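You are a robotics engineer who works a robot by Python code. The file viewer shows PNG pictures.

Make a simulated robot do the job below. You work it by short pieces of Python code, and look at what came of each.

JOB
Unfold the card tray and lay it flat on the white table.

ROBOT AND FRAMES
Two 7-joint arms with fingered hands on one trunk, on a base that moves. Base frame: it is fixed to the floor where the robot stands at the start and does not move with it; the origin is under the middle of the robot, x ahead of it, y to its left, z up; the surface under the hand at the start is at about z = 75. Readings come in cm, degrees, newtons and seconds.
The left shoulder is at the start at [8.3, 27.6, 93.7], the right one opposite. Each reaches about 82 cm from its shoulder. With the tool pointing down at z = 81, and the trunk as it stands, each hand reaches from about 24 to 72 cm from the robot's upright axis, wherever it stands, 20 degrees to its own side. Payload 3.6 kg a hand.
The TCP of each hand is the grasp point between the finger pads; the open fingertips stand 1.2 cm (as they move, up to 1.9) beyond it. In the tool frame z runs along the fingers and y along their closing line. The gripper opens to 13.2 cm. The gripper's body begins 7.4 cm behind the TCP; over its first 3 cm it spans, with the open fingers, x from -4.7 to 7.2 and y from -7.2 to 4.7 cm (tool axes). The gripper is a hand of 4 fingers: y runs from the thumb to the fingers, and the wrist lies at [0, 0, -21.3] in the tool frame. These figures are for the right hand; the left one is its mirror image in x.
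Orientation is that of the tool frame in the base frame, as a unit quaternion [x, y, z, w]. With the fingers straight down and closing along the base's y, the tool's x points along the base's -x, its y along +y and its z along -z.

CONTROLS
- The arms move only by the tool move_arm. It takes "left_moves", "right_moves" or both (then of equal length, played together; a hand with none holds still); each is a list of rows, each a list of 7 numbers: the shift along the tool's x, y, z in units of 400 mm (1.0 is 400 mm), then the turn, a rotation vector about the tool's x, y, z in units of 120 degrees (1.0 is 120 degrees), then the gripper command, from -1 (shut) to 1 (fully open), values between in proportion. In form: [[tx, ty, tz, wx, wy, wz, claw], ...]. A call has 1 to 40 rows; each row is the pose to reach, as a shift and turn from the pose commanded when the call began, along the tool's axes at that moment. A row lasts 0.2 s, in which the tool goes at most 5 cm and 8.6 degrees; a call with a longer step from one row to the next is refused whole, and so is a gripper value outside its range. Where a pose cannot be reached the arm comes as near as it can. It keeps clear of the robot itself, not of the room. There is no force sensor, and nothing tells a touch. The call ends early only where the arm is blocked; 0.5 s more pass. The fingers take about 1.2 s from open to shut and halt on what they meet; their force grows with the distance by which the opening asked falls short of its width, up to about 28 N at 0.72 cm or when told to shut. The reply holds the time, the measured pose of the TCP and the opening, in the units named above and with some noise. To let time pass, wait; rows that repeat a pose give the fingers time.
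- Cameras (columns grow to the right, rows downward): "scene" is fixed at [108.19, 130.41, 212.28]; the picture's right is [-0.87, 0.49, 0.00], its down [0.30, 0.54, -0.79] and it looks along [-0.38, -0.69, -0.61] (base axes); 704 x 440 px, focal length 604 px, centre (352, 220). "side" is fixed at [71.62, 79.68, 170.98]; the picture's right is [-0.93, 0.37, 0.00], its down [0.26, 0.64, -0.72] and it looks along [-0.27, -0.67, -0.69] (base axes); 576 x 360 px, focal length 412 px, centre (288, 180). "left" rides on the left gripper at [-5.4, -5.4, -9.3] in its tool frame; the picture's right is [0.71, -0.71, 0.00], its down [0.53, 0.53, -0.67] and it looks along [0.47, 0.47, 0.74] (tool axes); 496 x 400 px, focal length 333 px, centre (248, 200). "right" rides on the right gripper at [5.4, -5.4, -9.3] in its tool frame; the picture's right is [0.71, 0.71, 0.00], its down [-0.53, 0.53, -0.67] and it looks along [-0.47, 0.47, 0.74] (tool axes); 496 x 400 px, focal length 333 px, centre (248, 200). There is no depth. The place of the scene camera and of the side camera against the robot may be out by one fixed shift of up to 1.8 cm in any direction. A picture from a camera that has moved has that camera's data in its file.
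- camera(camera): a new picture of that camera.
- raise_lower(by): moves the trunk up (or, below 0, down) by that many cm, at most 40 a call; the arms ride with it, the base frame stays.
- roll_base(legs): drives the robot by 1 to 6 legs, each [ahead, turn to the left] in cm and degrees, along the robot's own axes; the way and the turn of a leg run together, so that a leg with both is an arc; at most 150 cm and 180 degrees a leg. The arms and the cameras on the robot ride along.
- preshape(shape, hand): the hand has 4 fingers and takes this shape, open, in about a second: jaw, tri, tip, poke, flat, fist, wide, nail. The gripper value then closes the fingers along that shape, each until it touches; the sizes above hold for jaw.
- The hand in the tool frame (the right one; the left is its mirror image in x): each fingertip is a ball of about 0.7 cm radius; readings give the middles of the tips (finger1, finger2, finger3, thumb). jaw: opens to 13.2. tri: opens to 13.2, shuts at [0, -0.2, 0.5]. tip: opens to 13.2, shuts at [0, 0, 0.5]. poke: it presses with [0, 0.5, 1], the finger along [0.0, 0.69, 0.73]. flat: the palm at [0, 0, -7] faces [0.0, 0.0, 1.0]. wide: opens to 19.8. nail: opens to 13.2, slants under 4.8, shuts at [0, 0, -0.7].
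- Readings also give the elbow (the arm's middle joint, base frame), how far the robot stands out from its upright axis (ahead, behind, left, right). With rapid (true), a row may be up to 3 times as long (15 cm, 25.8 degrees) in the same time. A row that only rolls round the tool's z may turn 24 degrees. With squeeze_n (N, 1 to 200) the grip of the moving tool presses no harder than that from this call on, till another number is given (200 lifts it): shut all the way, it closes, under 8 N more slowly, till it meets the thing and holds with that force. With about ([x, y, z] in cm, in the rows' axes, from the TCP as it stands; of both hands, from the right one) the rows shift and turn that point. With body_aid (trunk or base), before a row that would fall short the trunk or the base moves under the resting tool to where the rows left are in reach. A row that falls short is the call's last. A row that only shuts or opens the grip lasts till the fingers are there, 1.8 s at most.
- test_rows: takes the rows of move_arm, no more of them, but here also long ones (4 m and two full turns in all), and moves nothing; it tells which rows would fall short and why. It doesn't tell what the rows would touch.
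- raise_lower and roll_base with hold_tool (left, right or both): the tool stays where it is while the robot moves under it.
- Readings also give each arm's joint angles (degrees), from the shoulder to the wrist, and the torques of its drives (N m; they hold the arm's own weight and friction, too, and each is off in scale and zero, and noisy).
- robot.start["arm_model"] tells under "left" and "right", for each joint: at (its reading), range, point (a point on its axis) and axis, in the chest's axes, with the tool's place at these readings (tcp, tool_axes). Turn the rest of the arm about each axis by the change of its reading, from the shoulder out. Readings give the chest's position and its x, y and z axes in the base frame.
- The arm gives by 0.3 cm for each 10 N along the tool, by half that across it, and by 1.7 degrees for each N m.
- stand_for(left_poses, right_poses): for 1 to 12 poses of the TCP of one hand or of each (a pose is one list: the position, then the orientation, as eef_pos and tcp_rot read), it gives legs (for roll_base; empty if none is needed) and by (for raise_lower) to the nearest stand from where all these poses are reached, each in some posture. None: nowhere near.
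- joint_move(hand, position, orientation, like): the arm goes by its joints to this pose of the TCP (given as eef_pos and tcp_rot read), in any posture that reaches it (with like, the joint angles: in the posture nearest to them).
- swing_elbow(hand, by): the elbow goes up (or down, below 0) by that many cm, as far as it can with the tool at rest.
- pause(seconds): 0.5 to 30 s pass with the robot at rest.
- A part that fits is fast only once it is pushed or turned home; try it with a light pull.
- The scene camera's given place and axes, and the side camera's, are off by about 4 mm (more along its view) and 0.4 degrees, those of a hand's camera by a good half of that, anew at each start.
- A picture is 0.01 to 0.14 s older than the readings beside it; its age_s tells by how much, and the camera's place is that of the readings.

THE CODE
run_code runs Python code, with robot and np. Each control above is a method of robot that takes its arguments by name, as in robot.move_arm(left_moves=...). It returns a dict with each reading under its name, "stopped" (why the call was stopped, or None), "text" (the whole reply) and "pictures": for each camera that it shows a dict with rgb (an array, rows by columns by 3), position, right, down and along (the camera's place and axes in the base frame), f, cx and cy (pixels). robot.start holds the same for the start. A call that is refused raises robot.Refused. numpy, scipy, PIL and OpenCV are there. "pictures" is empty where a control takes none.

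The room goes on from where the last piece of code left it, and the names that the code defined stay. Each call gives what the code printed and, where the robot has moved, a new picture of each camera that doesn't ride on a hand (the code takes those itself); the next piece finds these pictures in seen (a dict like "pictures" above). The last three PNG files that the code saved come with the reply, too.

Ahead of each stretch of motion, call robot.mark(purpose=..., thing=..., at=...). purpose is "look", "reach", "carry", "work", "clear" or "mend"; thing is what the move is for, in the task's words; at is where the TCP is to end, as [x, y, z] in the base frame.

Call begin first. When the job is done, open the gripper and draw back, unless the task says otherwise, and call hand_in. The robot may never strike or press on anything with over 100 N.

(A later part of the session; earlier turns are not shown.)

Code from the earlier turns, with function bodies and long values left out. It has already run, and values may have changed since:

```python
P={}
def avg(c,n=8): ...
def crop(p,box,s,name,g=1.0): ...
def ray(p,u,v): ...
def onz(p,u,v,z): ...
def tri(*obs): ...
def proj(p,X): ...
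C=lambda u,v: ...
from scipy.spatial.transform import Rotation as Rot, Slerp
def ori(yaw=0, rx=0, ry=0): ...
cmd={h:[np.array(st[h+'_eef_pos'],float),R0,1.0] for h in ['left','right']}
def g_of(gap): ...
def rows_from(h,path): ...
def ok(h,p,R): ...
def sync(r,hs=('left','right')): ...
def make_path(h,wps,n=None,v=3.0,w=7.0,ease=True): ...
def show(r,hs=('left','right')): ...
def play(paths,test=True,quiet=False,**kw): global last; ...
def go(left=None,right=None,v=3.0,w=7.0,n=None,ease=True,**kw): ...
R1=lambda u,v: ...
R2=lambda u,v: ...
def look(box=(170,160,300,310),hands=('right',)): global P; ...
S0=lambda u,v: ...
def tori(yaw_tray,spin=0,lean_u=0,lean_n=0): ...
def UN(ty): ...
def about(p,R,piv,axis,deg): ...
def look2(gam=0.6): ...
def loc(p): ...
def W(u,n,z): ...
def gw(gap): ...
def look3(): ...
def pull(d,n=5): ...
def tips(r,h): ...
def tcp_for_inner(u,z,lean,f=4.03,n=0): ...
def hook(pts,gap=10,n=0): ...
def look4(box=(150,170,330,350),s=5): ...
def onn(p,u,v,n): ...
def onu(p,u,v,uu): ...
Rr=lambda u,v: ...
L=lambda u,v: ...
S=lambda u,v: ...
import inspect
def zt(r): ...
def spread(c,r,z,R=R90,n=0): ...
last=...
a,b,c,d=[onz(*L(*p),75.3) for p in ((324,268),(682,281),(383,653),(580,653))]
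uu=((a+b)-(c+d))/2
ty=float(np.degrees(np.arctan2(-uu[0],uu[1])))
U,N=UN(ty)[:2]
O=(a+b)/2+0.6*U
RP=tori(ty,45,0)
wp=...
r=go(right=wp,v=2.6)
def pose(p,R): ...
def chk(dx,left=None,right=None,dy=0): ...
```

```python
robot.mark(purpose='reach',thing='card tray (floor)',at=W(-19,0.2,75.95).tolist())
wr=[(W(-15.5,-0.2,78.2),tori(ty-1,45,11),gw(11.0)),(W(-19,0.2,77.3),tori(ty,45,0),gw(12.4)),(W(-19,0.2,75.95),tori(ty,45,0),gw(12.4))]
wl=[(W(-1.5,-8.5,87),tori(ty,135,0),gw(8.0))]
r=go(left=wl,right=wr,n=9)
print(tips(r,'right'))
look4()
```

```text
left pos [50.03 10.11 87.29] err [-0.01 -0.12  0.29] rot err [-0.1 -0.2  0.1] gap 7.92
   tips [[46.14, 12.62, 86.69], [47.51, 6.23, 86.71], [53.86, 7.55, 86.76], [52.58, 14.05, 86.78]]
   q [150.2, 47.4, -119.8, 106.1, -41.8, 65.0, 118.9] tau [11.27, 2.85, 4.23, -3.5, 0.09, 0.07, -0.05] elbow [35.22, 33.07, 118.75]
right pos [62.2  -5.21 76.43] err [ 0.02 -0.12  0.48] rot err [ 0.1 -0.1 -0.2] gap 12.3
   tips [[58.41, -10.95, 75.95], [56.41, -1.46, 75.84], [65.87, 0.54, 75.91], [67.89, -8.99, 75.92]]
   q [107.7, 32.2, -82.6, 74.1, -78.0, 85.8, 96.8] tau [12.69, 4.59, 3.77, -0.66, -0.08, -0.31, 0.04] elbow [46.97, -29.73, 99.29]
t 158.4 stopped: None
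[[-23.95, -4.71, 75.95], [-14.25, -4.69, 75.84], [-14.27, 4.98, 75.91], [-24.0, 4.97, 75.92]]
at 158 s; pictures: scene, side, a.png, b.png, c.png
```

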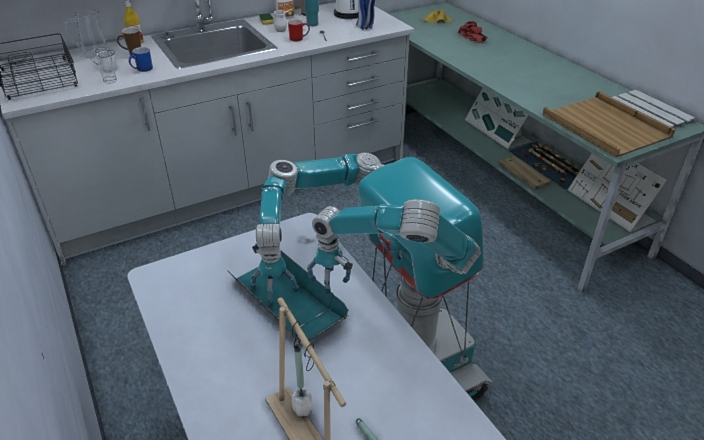

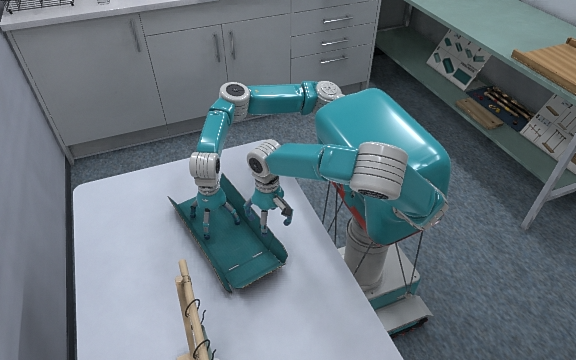

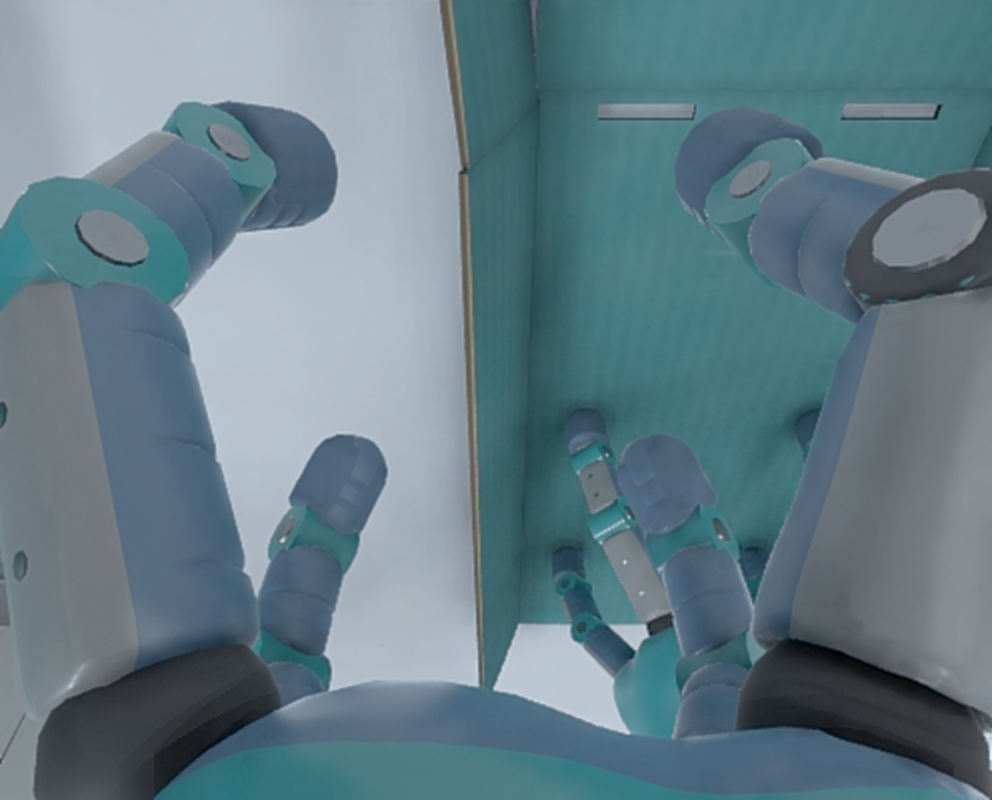

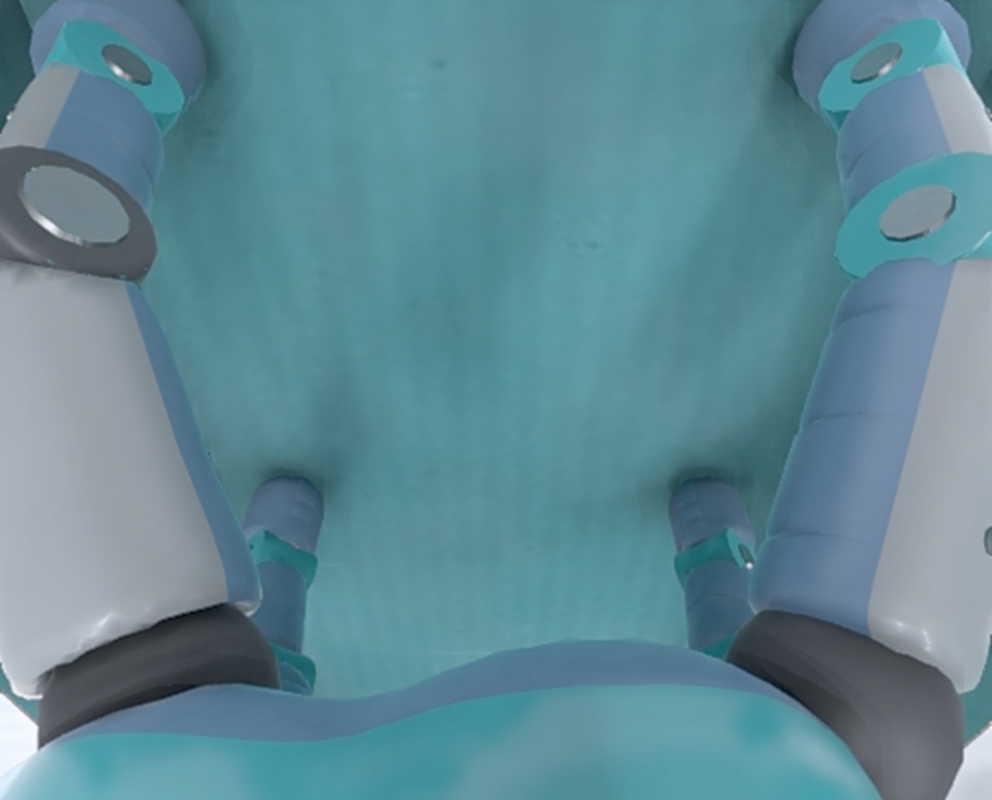

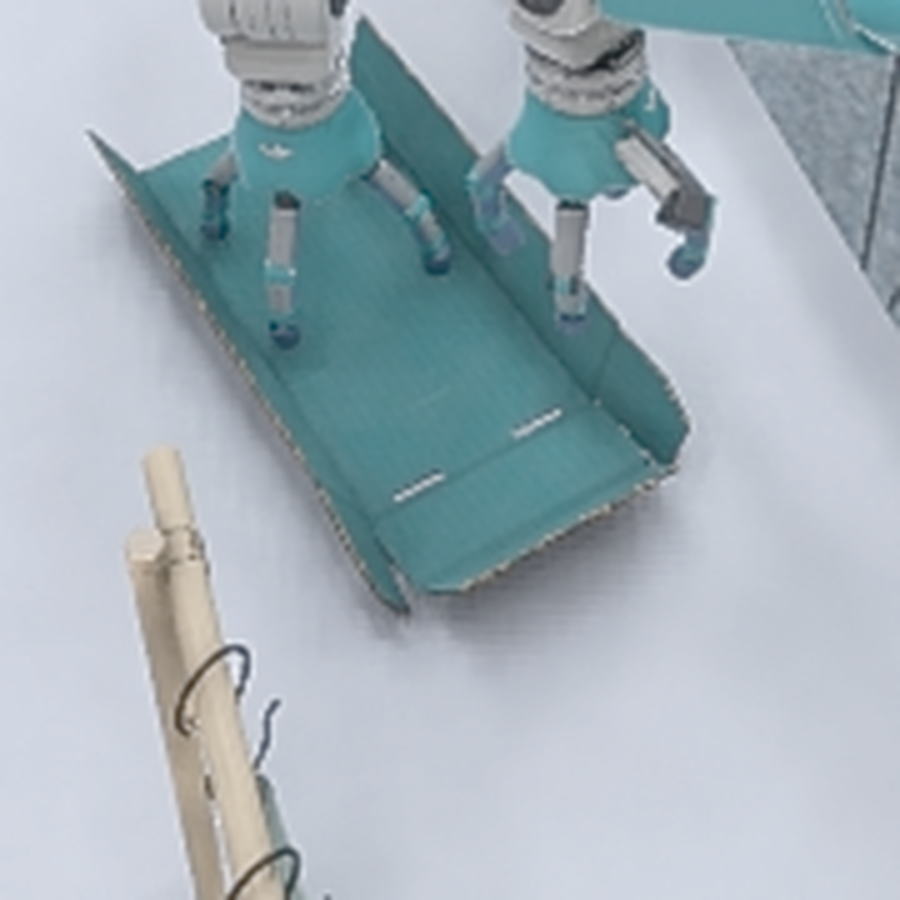

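```python
def basemove(r0,r1):
    a=r0['robot x, y, heading']; b=r1['robot x, y, heading']
    Q=Rot.from_euler('z',b[2]-a[2],degrees=True)
    for h in cmd:
        cmd[h][0]=np.array([b[0],b[1],0])+Q.apply(cmd[h][0]-[a[0],a[1],0]); cmd[h][1]=Q*cmd[h][1]
r0=last
robot.mark(purpose='carry',thing='card tray (to the table edge)',at=(cmd['right'][0]+[-12,0,0]).tolist())
r=robot.roll_base(legs=[[-12,0]]); last=r
basemove(r0,r); show(r); print(r['text'][-500:])
look4()
```

```text
left pos [38.09 10.21 87.18] err [-0.08  0.32  0.18] rot err [-0.1 -0.2  0.3] gap 7.93
   tips [[34.2, 12.72, 86.58], [35.52, 6.26, 86.73], [41.92, 7.65, 86.65], [40.64, 14.15, 86.67]]
   q [150.2, 47.4, -119.8, 106.1, -41.7, 65.1, 118.8] tau [11.52, 2.56, 4.15, -3.45, 0.06, 0.01, 0.01] elbow [23.43, 33.09, 118.85]
right pos [50.17 -5.14 76.38] err [-0.09  0.33  0.43] rot err [ 0.1 -0.1 -0.1] gap 12.44
   tips [[46.37, -10.87, 75.9], [44.5, -1.39, 75.74], [53.85, 0.6, 75.86], [55.91, -8.88, 75.74]]
   q [107.8, 32.2, -82.6, 73.9, -78.0, 85.8, 96.8] tau [12.93, 4.32, 3.11, -0.75, 0.1, 0.21, -0.03] elbow [34.77, -29.51, 99.53]
t 163.6 stopped: None
[[6.88, 0.03, 0.47], [-0.02, 6.8, 0.63], [-6.82, 0.07, 0.53], [-0.02, -6.85, 0.65]]
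right_joint angles: [107.8, 32.2, -82.6, 73.9, -78.0, 85.8, 96.8]
right_joint torques: [12.93, 4.32, 3.11, -0.75, 0.1, 0.21, -0.03]
right_elbow: [34.77, -29.51, 99.53]
trunk travel left (down, up): [-20.0, 47.6]
robot x, y, heading: [-4.05, -0.06, -0.1]
stands out: [61.4, 26.0, 39.8, 36.4]
chest position: [-0.31, -0.04, 92.43]
chest axes: [[0.9821, -0.0001, -0.1885], [0.0, 1.0, -0.0001], [0.1885, 0.0001, 0.9821]]
at 164 s; pictures: scene, side, a.png, b.png, c.png
```

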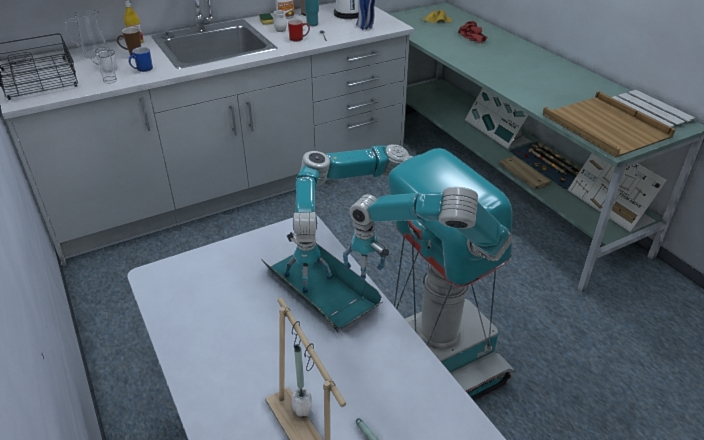

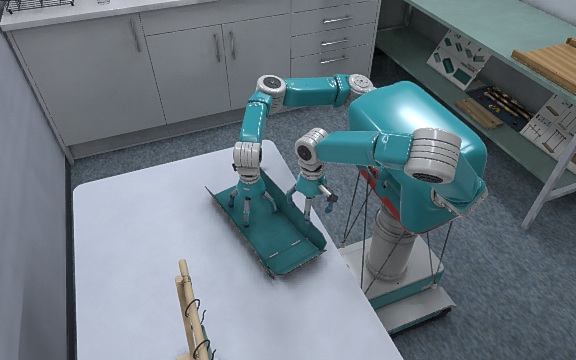

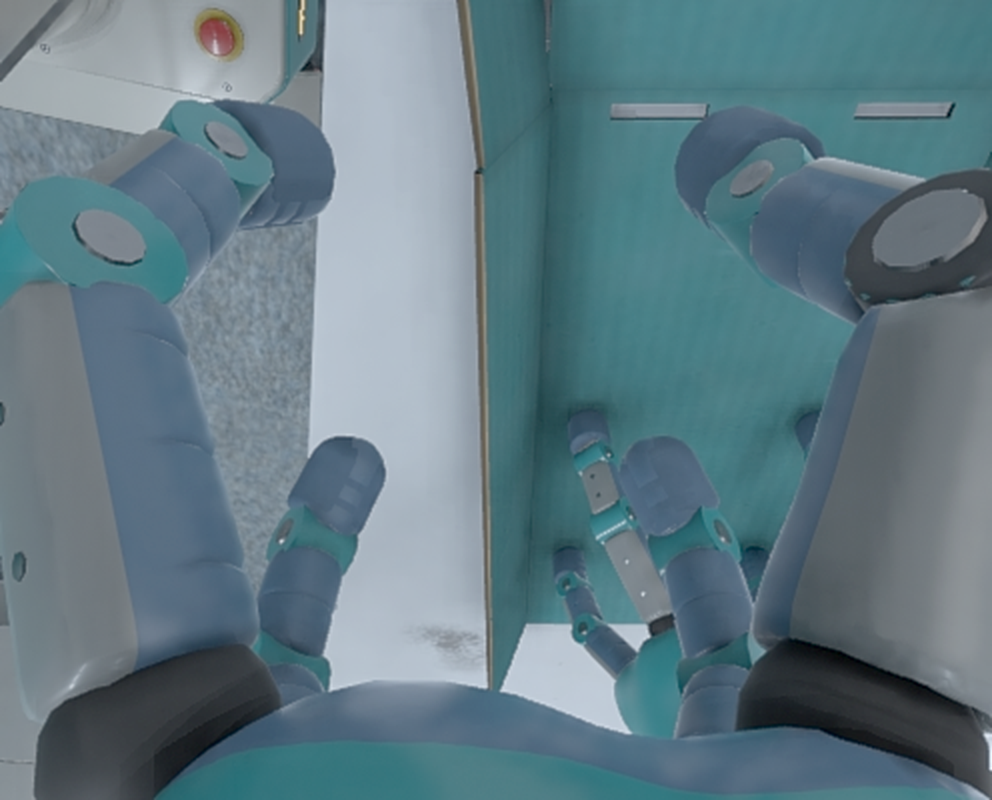

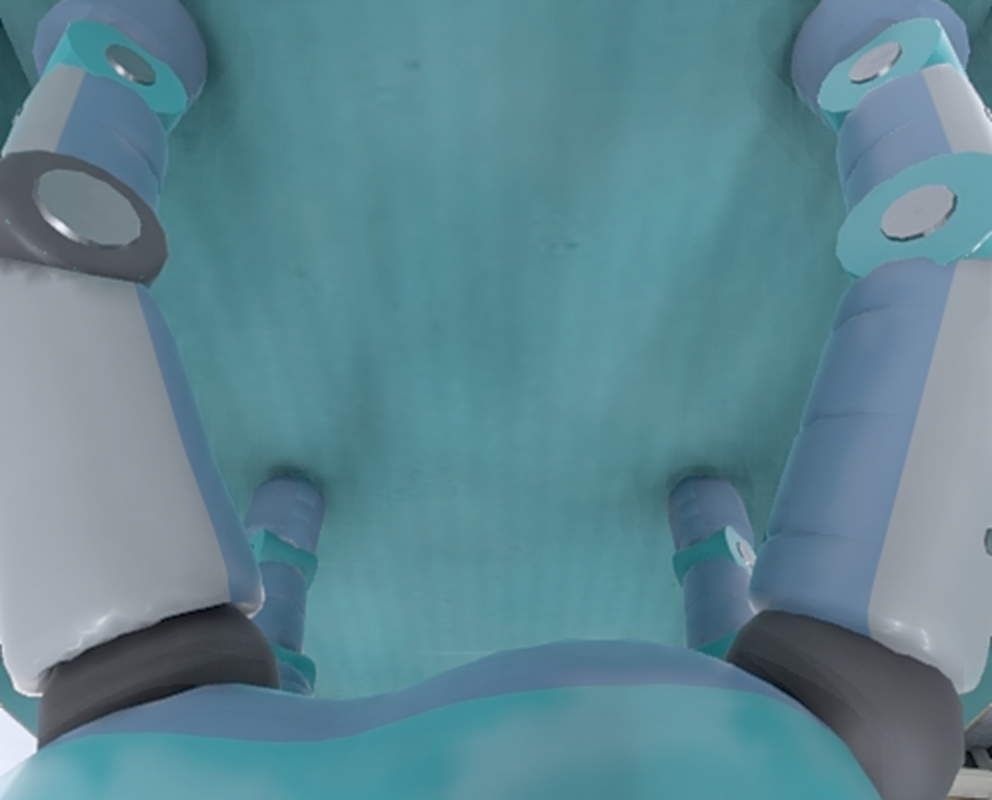

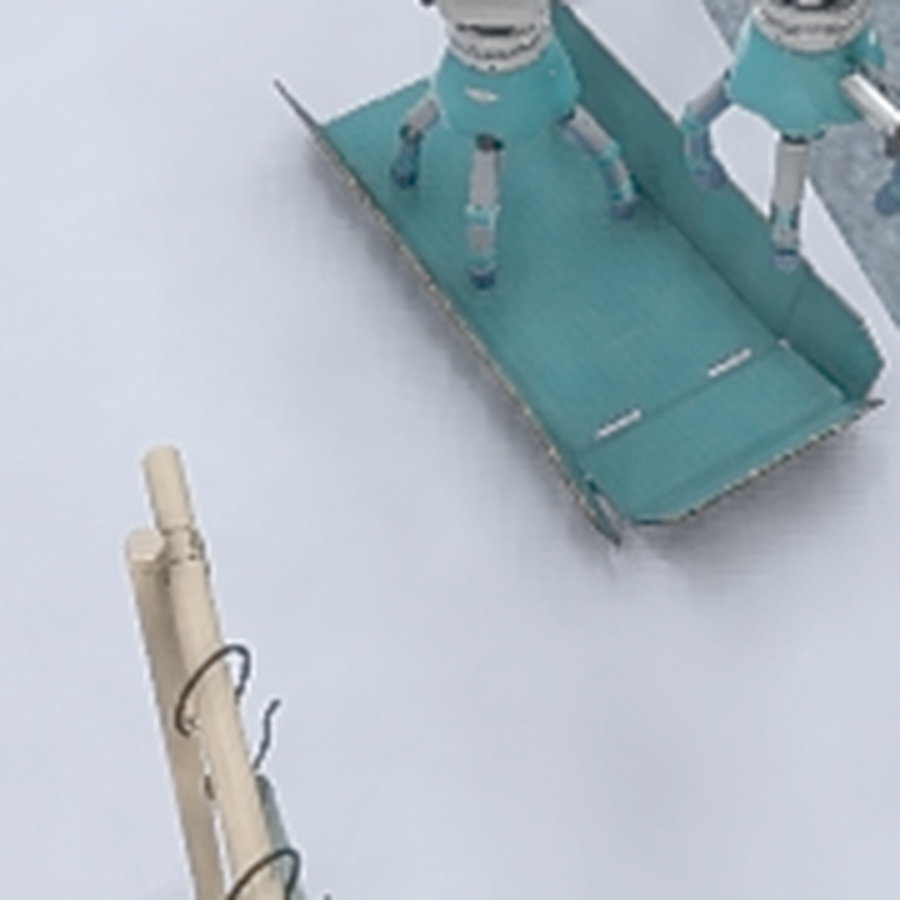

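```python
for h in cmd:
    cmd[h][0]=cmd[h][0]+[-0.08,0.42,0]; cmd[h][1]=Rot.from_euler('z',0.2,degrees=True)*cmd[h][1]
print('edge',[onz(*L(*p),75.0).round(2) for p in ((326,2),(321,100),(315,260),(309,440))])
a=onz(*L(552,90),75.3); c=onz(*L(526,624),75.3); print(a,c,np.linalg.norm(a-c))
def setframe(a,c,side):
    global ty,U,N,O
    uu=a-c; ty=float(np.degrees(np.arctan2(-uu[0],uu[1]))); U,N=UN(ty); O=a+0.6*U-side*7.1*N; O[2]=0; print('ty',ty,'O',O)
setframe(a,c,-1)
print(loc(onz(*L(708,112),75.3)),loc(onz(*L(858,110),75.3)),onu(*L(479,172),-0.6),loc(cmd['right'][0]))
crop(P['l'],(120,0,220,120),8,'a.png',0.8)
```

```text
edge [array([32.69, 12.47, 75.  ]), array([32.66,  9.75, 75.  ]), array([32.67,  4.03, 75.  ]), array([32.72, -5.52, 75.  ])]
[39.52552805 11.62623249 75.3       ] [ 46.25787274 -18.76586308  75.3       ] 31.128828082611566
ty 12.49025918486214 O [46.32772668 13.74757494  0.        ]
[-1.27 -2.24 75.3 ] [-1.24  2.38 75.3 ] [-0.6  -9.21 81.26] [-19.18  -0.3   75.95]
at 164 s; pictures: a.png
```

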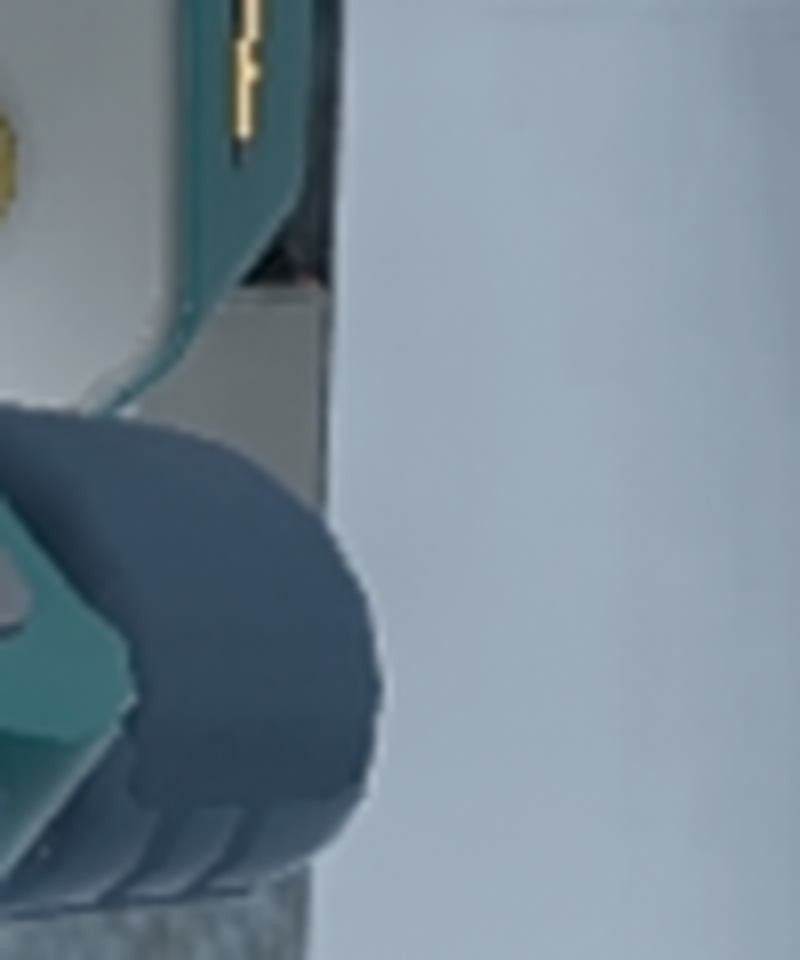

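```python
pR,RR,gR=cmd['right']
dyaw=-12.0
Q=Rot.from_euler('z',dyaw,degrees=True); tgt=np.array([38.4,-2.0,pR[2]-0.05])
O=tgt+Q.apply(O+[0,0,pR[2]]-pR); O[2]=0; ty=ty+dyaw; U,N=UN(ty)
robot.mark(purpose='carry',thing='card tray (to the table edge)',at=tgt.tolist())
r=go(right=[(tgt,Q*RR,gR)],left=[(W(-4.5,-9.8,85.5),tori(ty,135,0),gw(8.0))],n=10)
look4((180,150,360,330),5)
```

```text
left pos [28.79 12.44 85.65] err [ 0.01 -0.16  0.15] rot err [-0.1 -0.2  0.2] gap 7.94
   tips [[25.48, 15.67, 85.05], [25.49, 9.08, 85.2], [32.04, 9.18, 85.12], [32.07, 15.8, 85.14]]
   q [150.7, 57.6, -111.6, 128.3, -49.3, 62.6, 124.8] tau [9.91, 1.35, 4.01, -3.2, 0.1, 0.0, -0.05] elbow [21.2, 38.03, 118.69]
right pos [38.46 -2.19 76.45] err [ 0.06 -0.19  0.55] rot err [-0.1 -0.1 -0.2] gap 12.26
   tips [[33.56, -7.01, 75.97], [33.56, 2.72, 75.91], [43.25, 2.66, 75.93], [43.24, -7.02, 75.94]]
   q [110.7, 34.7, -82.3, 100.4, -77.7, 82.0, 133.0] tau [13.54, 4.57, 5.46, -1.83, -0.02, -0.14, 0.03] elbow [34.14, -30.46, 101.47]
t 166.1 stopped: None
at 166 s; pictures: scene, side, a.png, b.png, c.png
```

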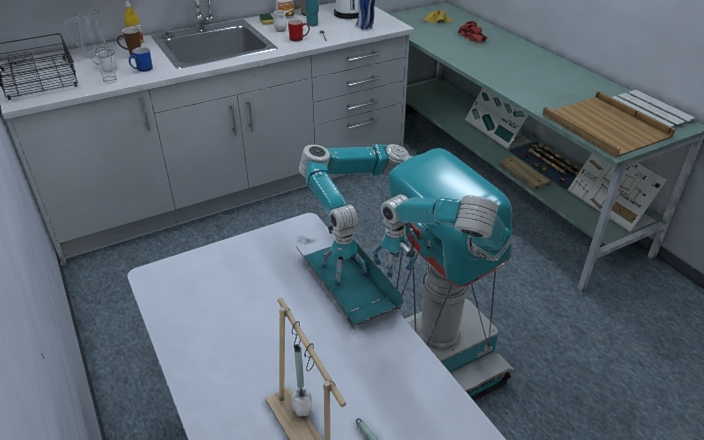

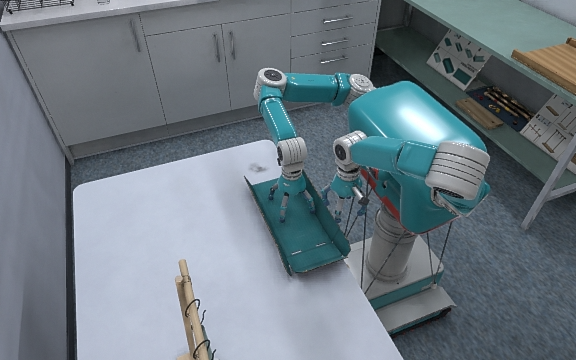

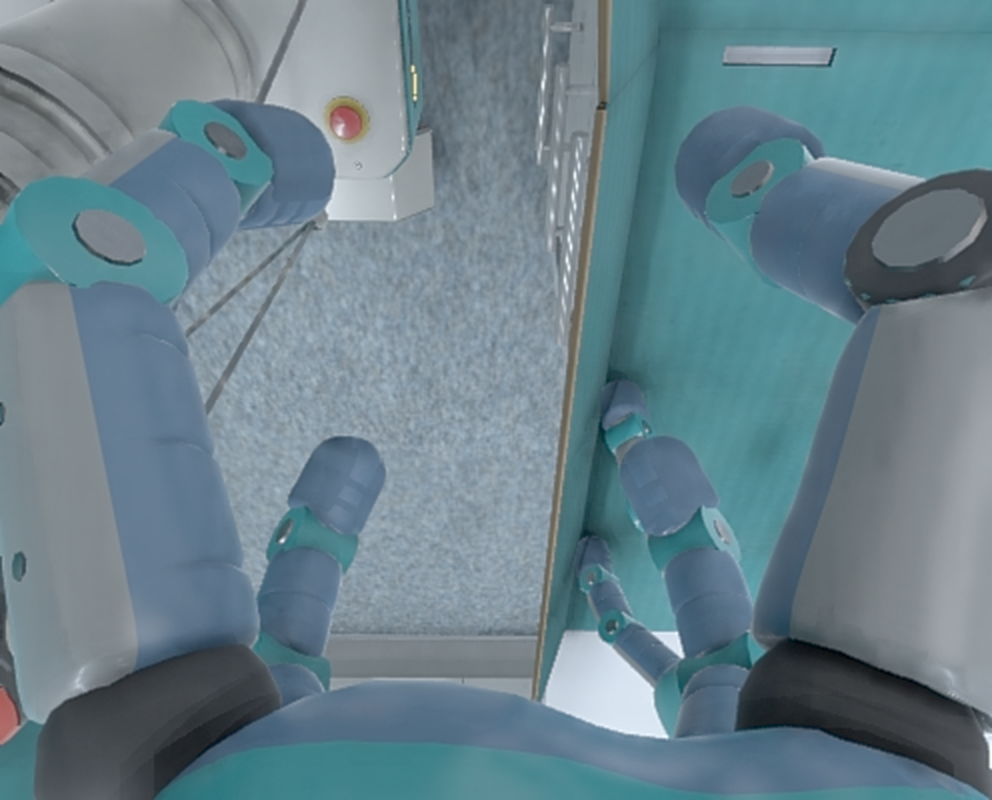

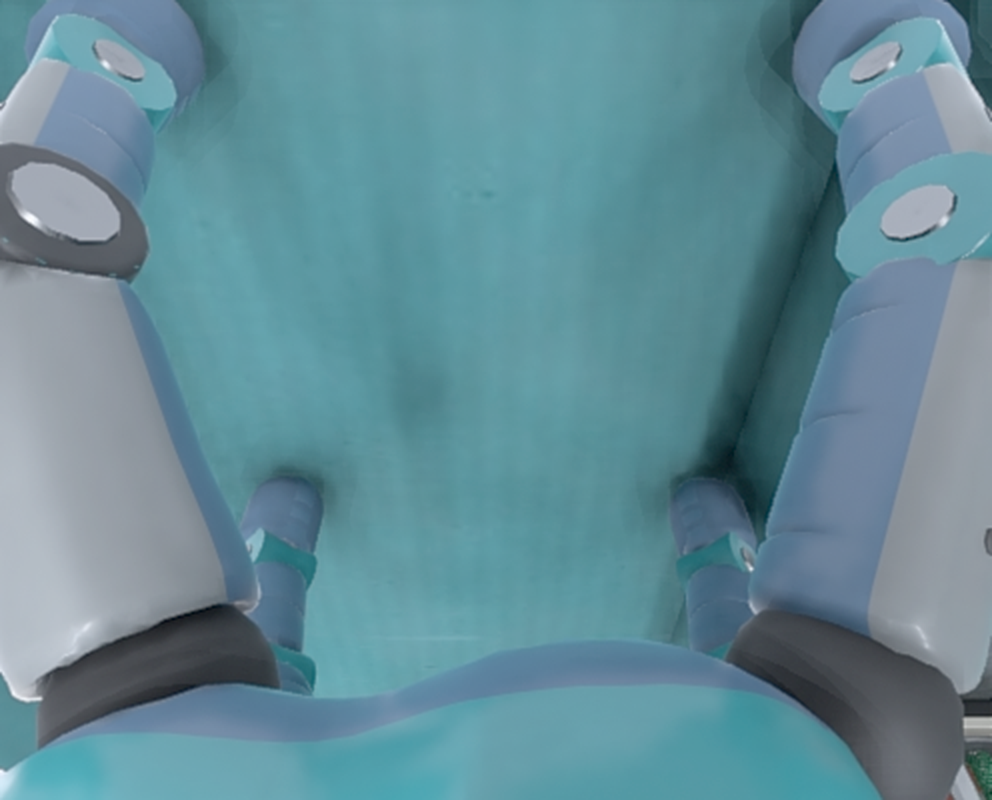

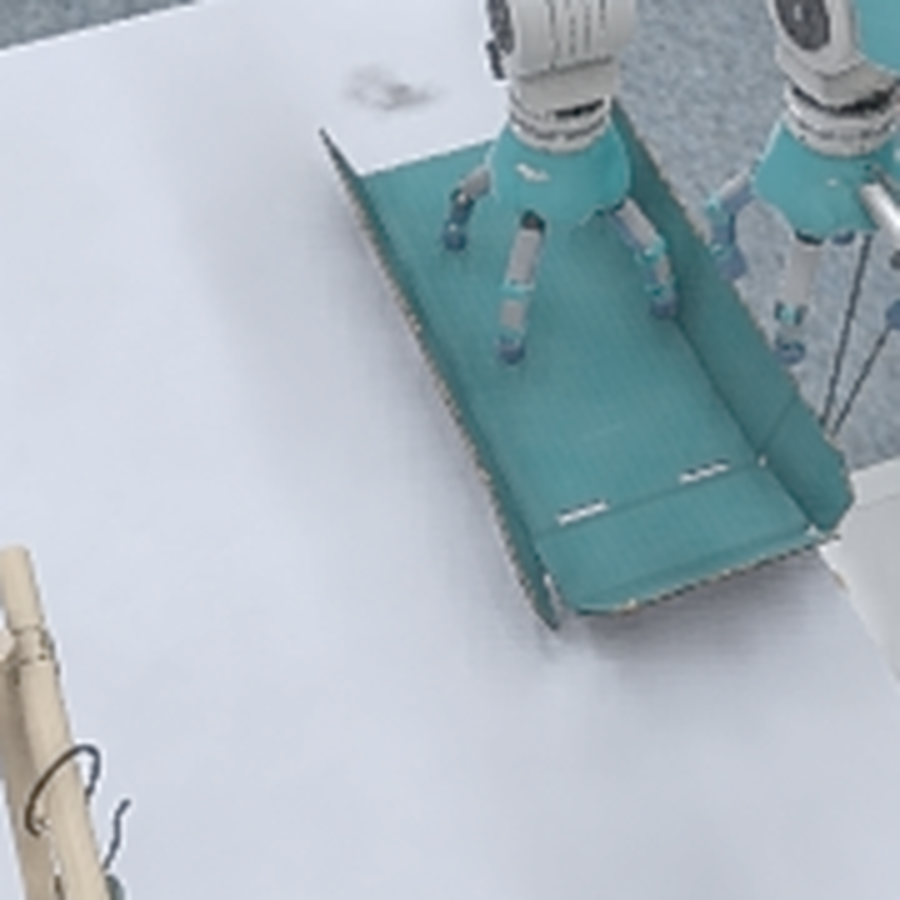

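```python
a=onz(*L(659,30),75.3); c=onz(*L(565,631),75.3); print(a,c,np.linalg.norm(a-c))
setframe(a,c,-1)
print(loc(onz(*L(834,56),75.3)),onu(*L(603,106),-0.6),loc(cmd['right'][0]),tips(last,'right'))
```

```text
[33.02097382 15.56451435 75.3       ] [ 33.11526202 -15.58884576  75.3       ] 31.153502791064803
ty 0.17340984223578643 O [40.11912536 16.18600023  0.        ]
[-1.19 -2.25 75.3 ] [-0.6  -9.31 81.23] [-18.18  -1.77  75.9 ] [[-23.18, -6.63, 75.97], [-13.44, -6.6, 75.91], [-13.53, 3.09, 75.93], [-23.22, 3.05, 75.94]]
at 166 s; pictures: none, as the robot has not moved
```

```python
def wallpt(u,side,th,rho=4.2,a=3.3,off=0.7):
    t=np.radians(th); n=7.1+rho*np.sin(t)-off*np.cos(t); z=75.25+rho*np.cos(t)+off*np.sin(t)
    return W(u,side*(n+a),z+0.35)
pR,RR,gR=cmd['right']; O=O+[-1.2,0,0]
RL=tori(ty,135,0); gL=gw(8.0)
robot.mark(purpose='reach',thing='card tray (near long wall)',at=wallpt(-5.3,-1,20,off=1.1).tolist())
r=go(right=[(pR+[-1.2,0,0],RR,gR),(pR+[-1.2,0,-0.3],RR,gR)],left=[(wallpt(-5.3,-1,20,off=1.1)+[0,0,2.5],RL,gL),(wallpt(-5.3,-1,20,off=1.1),RL,gL)],n=6,quiet=True)
robot.mark(purpose='work',thing='card tray (unfold the near long wall)',at=wallpt(-5.3,-1,107).tolist())
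r=go(left=[(wallpt(-5.3,-1,th),RL,gL) for th in (30,45,60,75,90,107)],n=11)
print(tips(r,'left'),tips(r,'right'))
look4((220,150,400,330),5)
```

```text
left pos [24.19 10.63 75.22] err [-0.12 -0.21  0.18] rot err [-0.1 -0.3  0. ] gap 7.9
   tips [[20.87, 13.96, 74.67], [20.86, 7.3, 74.77], [27.42, 7.45, 74.69], [27.5, 13.96, 74.71]]
   q [146.5, 42.5, -118.2, 139.1, -67.4, 41.3, 146.6] tau [8.76, 2.06, 2.78, -1.32, 0.05, 0.05, 0.06] elbow [25.56, 30.75, 117.64]
t 170.5 stopped: None
[[-2.18, -18.05, 74.67], [-8.83, -18.09, 74.77], [-8.7, -11.52, 74.69], [-2.2, -11.43, 74.71]] [[-23.0, -6.72, 75.77], [-13.38, -6.56, 75.79], [-13.45, 3.03, 75.84], [-22.91, 2.99, 75.78]]
at 170 s; pictures: scene, side, a.png, b.png, c.png
```

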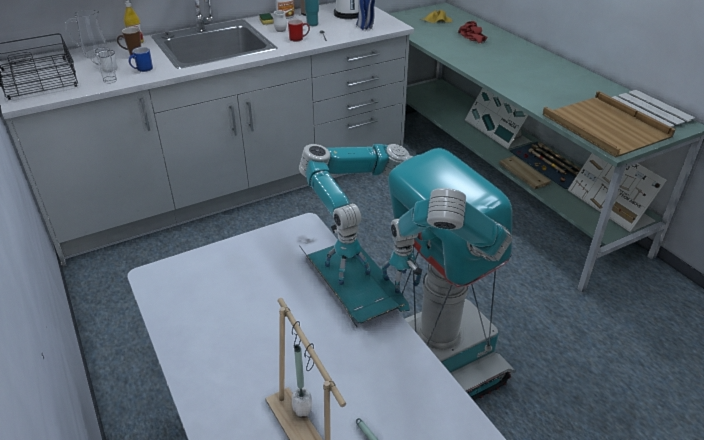

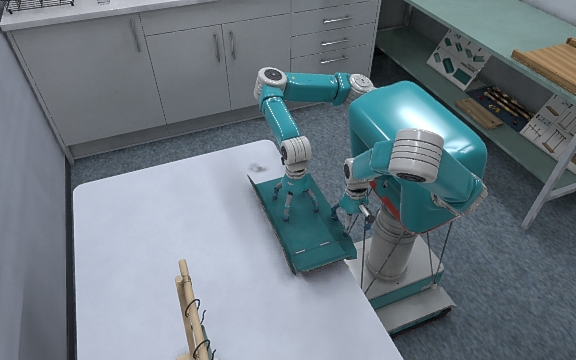

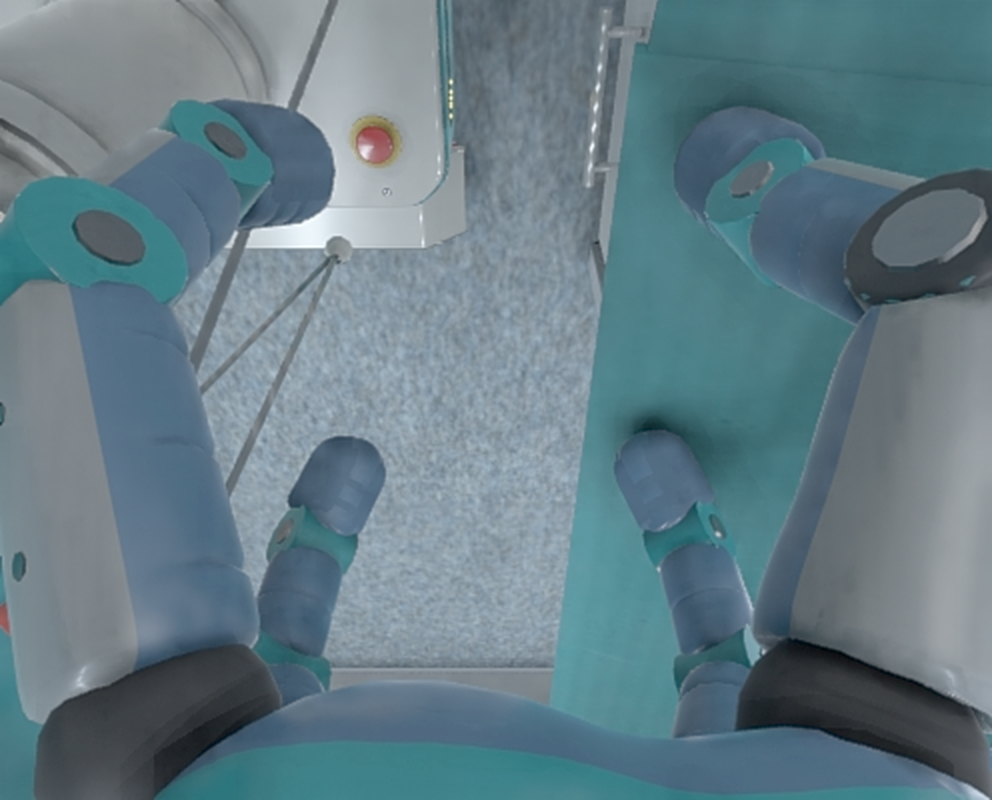

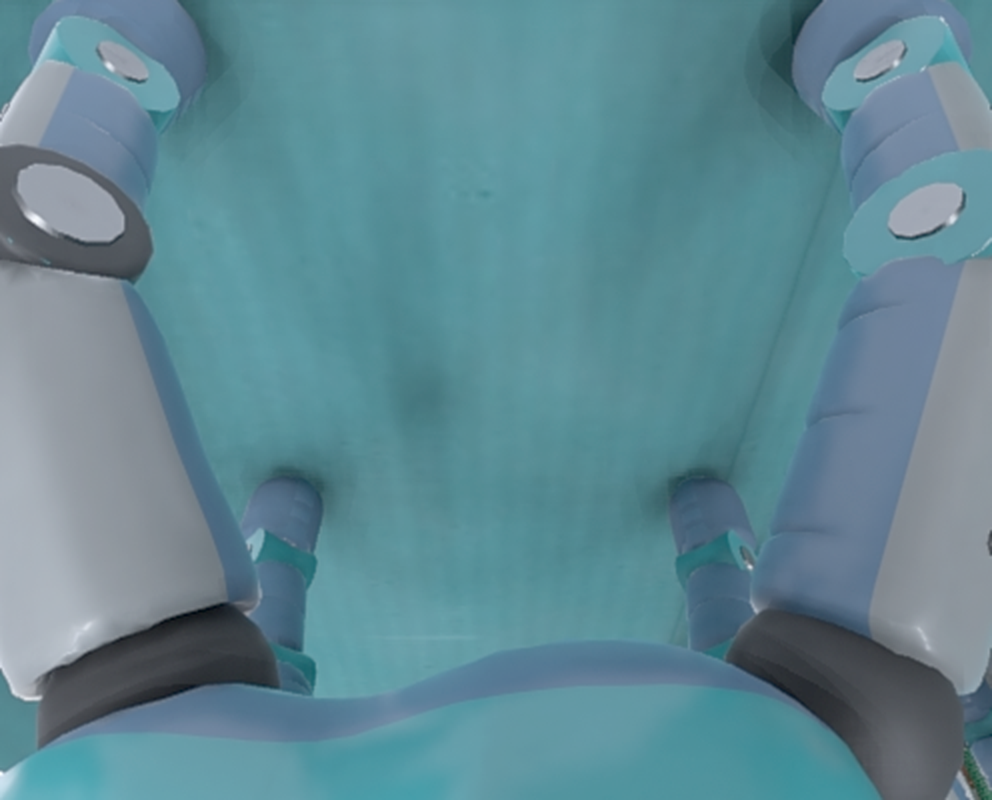

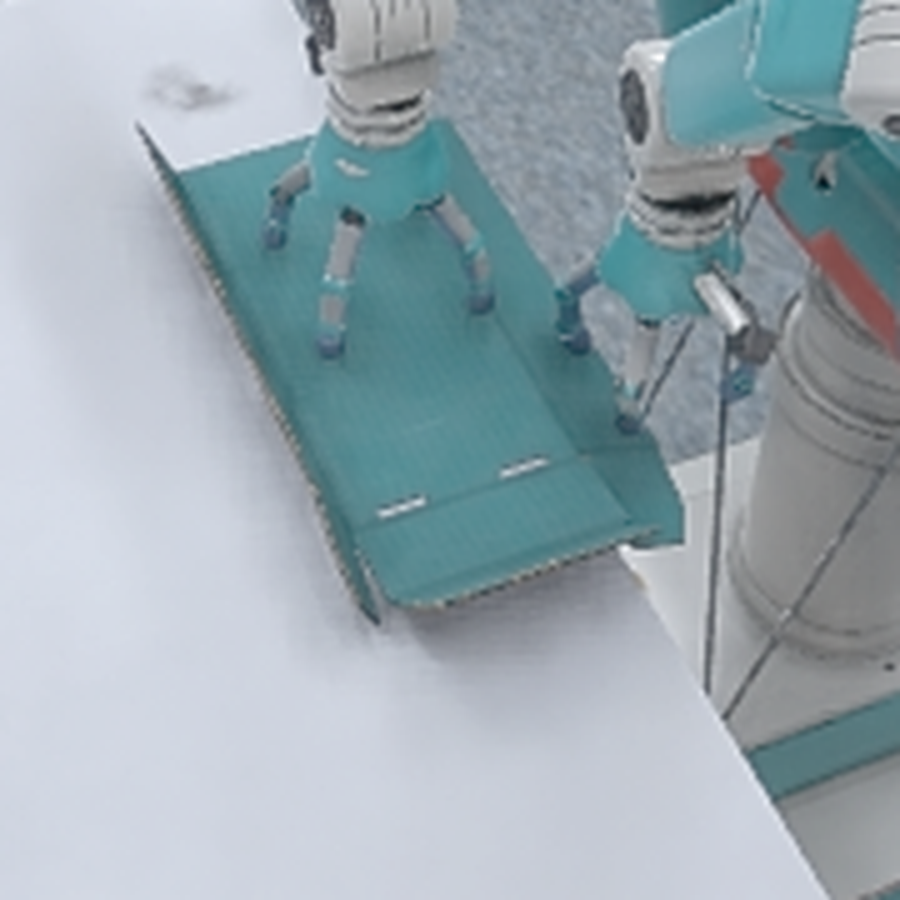

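```python
S0=P['s']
robot.mark(purpose='clear',thing='card tray (near long wall)',at=W(-5.3,-13.0,80.5).tolist())
r=go(left=[(W(-5.3,-14.2,77.5),RL,gL),(W(-5.3,-13.0,80.5),RL,gL)],n=5,quiet=True)
P['l']=avg('left',4); P['s']=avg('side',12)
crop(P['l'],(0,0,496,400),2,'a.png',0.6)
crop(S0,(240,160,370,285),8,'b.png',0.6); crop(P['s'],(240,160,370,285),8,'c.png',0.6)
```

```text
at 172 s; pictures: scene, side, a.png, b.png, c.png
```

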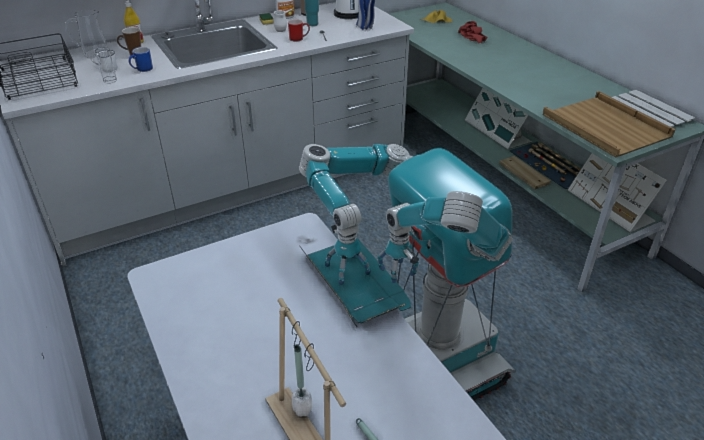

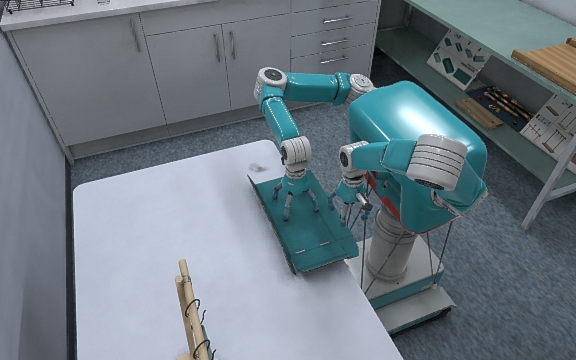

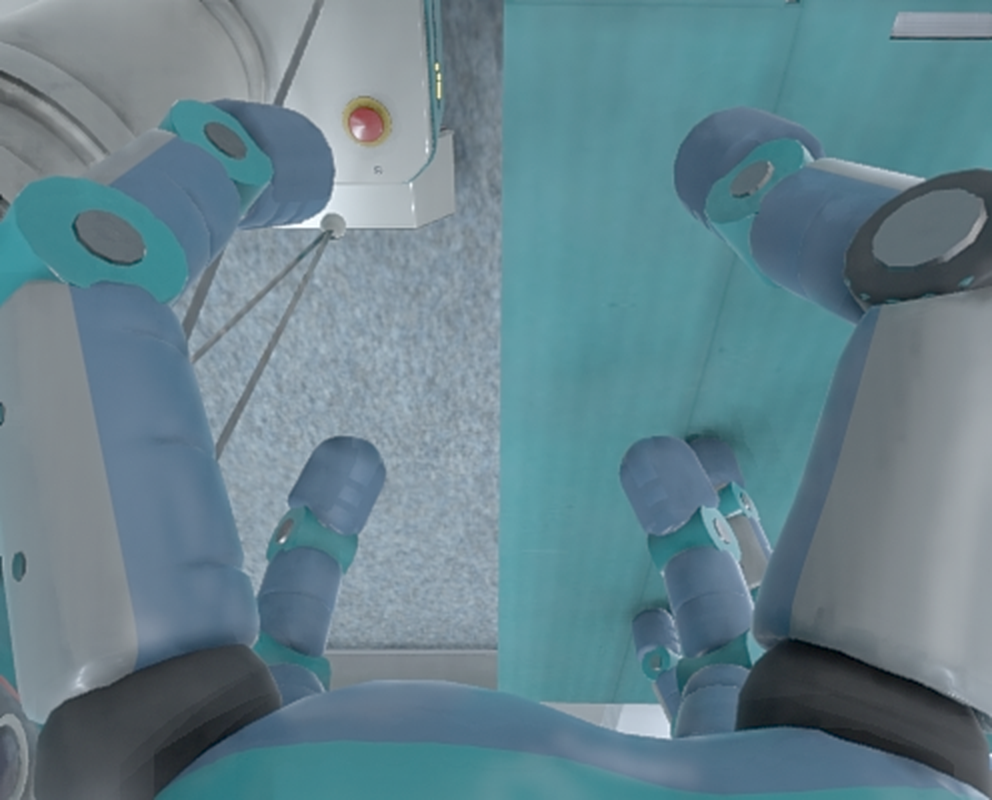

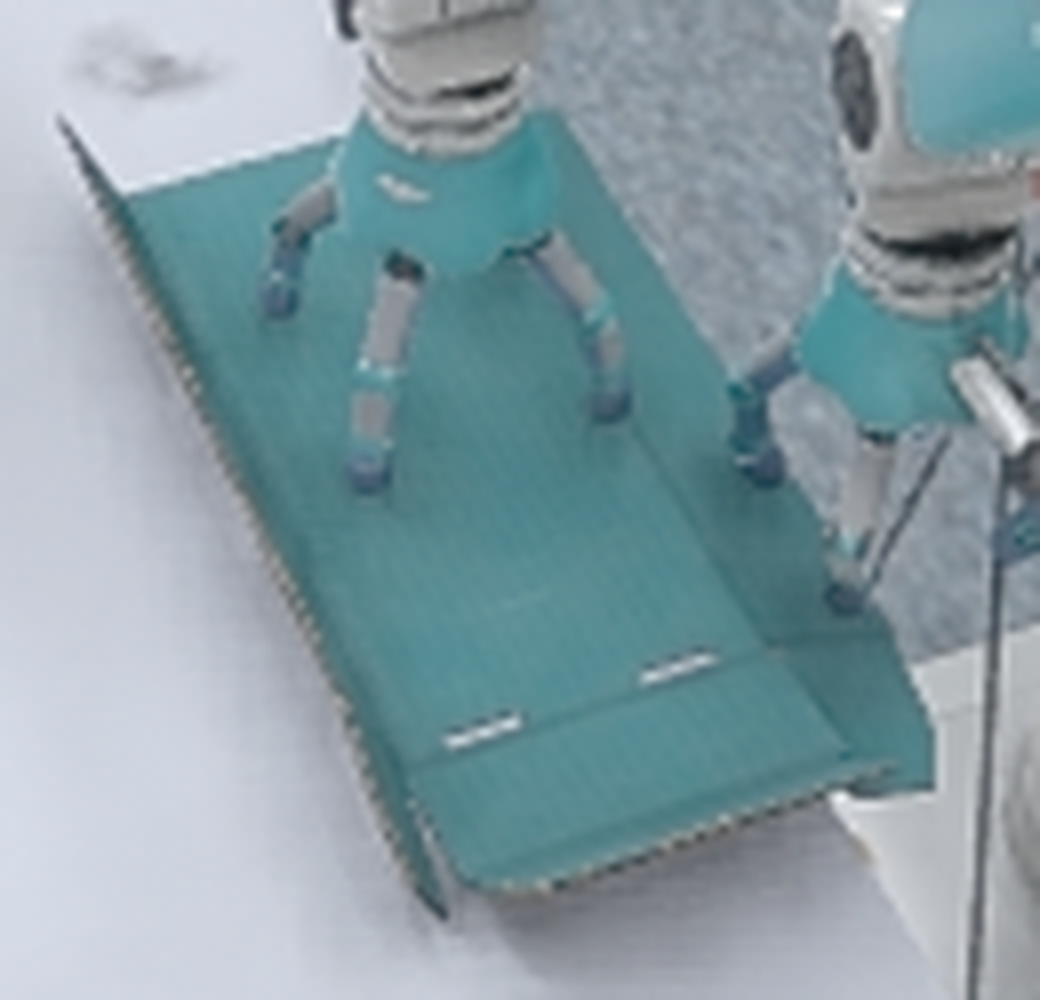

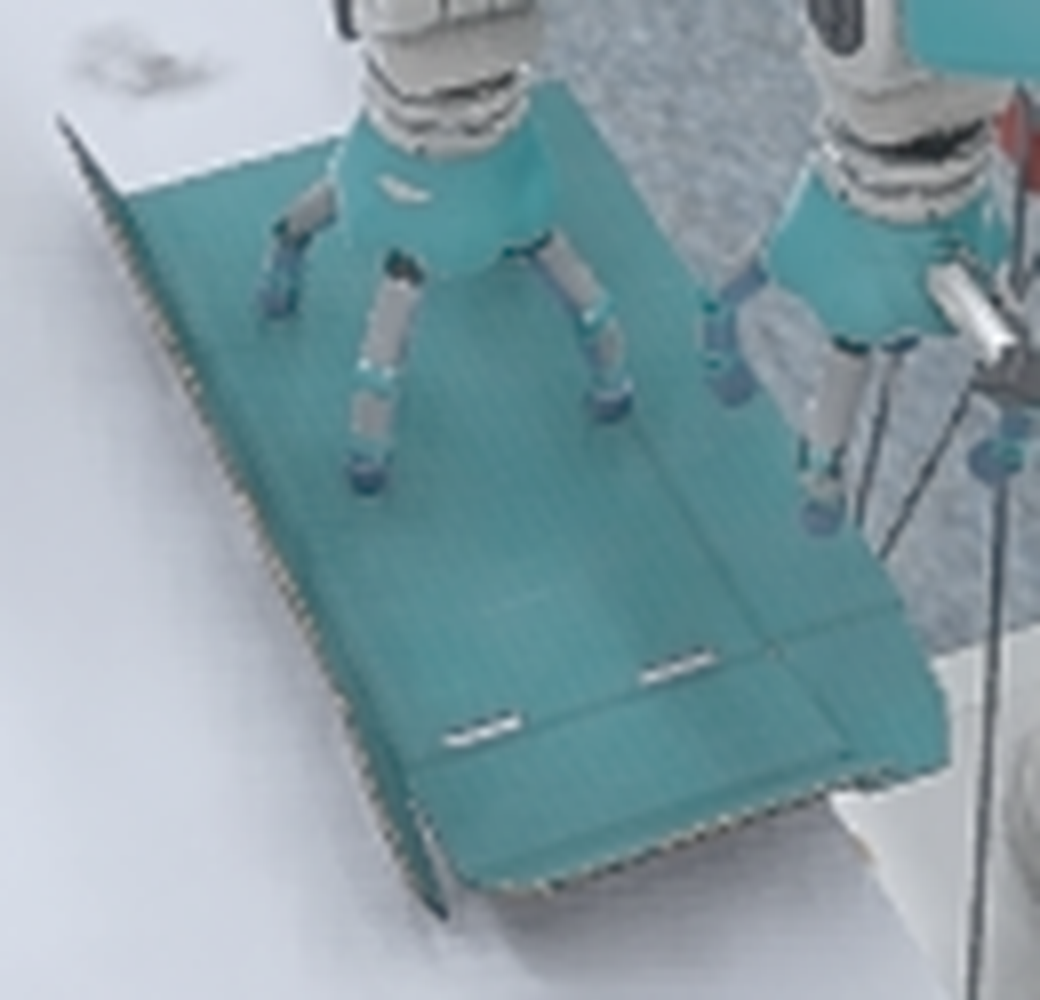

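```python
print(loc(onz(*L(797,2),75.3)),loc(onz(*L(690,420),75.3)),loc(onz(*L(892,38),75.3)),onu(*L(560,703),-31.7),onu(*L(660,704),-31.7))
RP=tori(ty,45,0)
robot.mark(purpose='reach',thing='card tray (far long wall)',at=W(-11,7.9,77.25).tolist())
wp=[(W(-17.5,-1.0,79.0),RP,gw(10.5)),(W(-14.5,3.5,82.7),RP,gw(8.0)),(W(-11.8,8.3,82.2),RP,gw(7.0)),(W(-11,8.3,79.5),RP,gw(6.5)),(W(-11,7.9,77.25),RP,gw(5.0))]
r=go(right=wp,left=[(W(-6,-13.5,85.5),RL,gw(8.0))],v=2.8)
print(tips(r,'right'))
look4((220,150,400,330),5)
```

```text
[-0.73 -7.3  75.3 ] [-11.83  -7.16  75.3 ] [-1.35 -5.22 75.3 ] [-31.7   -9.77  75.18] [-31.7   -4.73  75.23]
left pos [25.25 10.05 85.61] err [-0.19 -0.1   0.11] rot err [-0.1 -0.2  0. ] gap 7.95
   tips [[21.93, 13.38, 85.07], [21.92, 6.72, 85.16], [28.59, 6.79, 85.03], [28.56, 13.38, 85.1]]
   q [153.2, 53.4, -108.4, 131.2, -46.7, 59.7, 130.8] tau [8.34, 1.36, 3.53, -3.14, -0.02, -0.06, 0.05] elbow [20.86, 35.49, 119.93]
right pos [47.02  5.14 77.64] err [ 0.17 -0.07  0.39] rot err [-0.1 -0.  -0.6] gap 5.06
   tips [[44.75, 2.87, 77.13], [44.85, 7.36, 77.16], [49.22, 7.31, 77.12], [49.22, 2.91, 77.12]]
   q [113.2, 17.0, -81.9, 63.5, -75.9, 87.0, 114.6] tau [15.76, 6.32, 5.08, -1.67, -0.05, -0.04, -0.01] elbow [33.98, -20.6, 100.03]
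t 175.5 stopped: None
[[-13.33, 5.79, 77.13], [-8.84, 5.9, 77.16], [-8.91, 10.28, 77.12], [-13.31, 10.26, 77.12]]
at 176 s; pictures: scene, side, a.png, b.png, c.png
```

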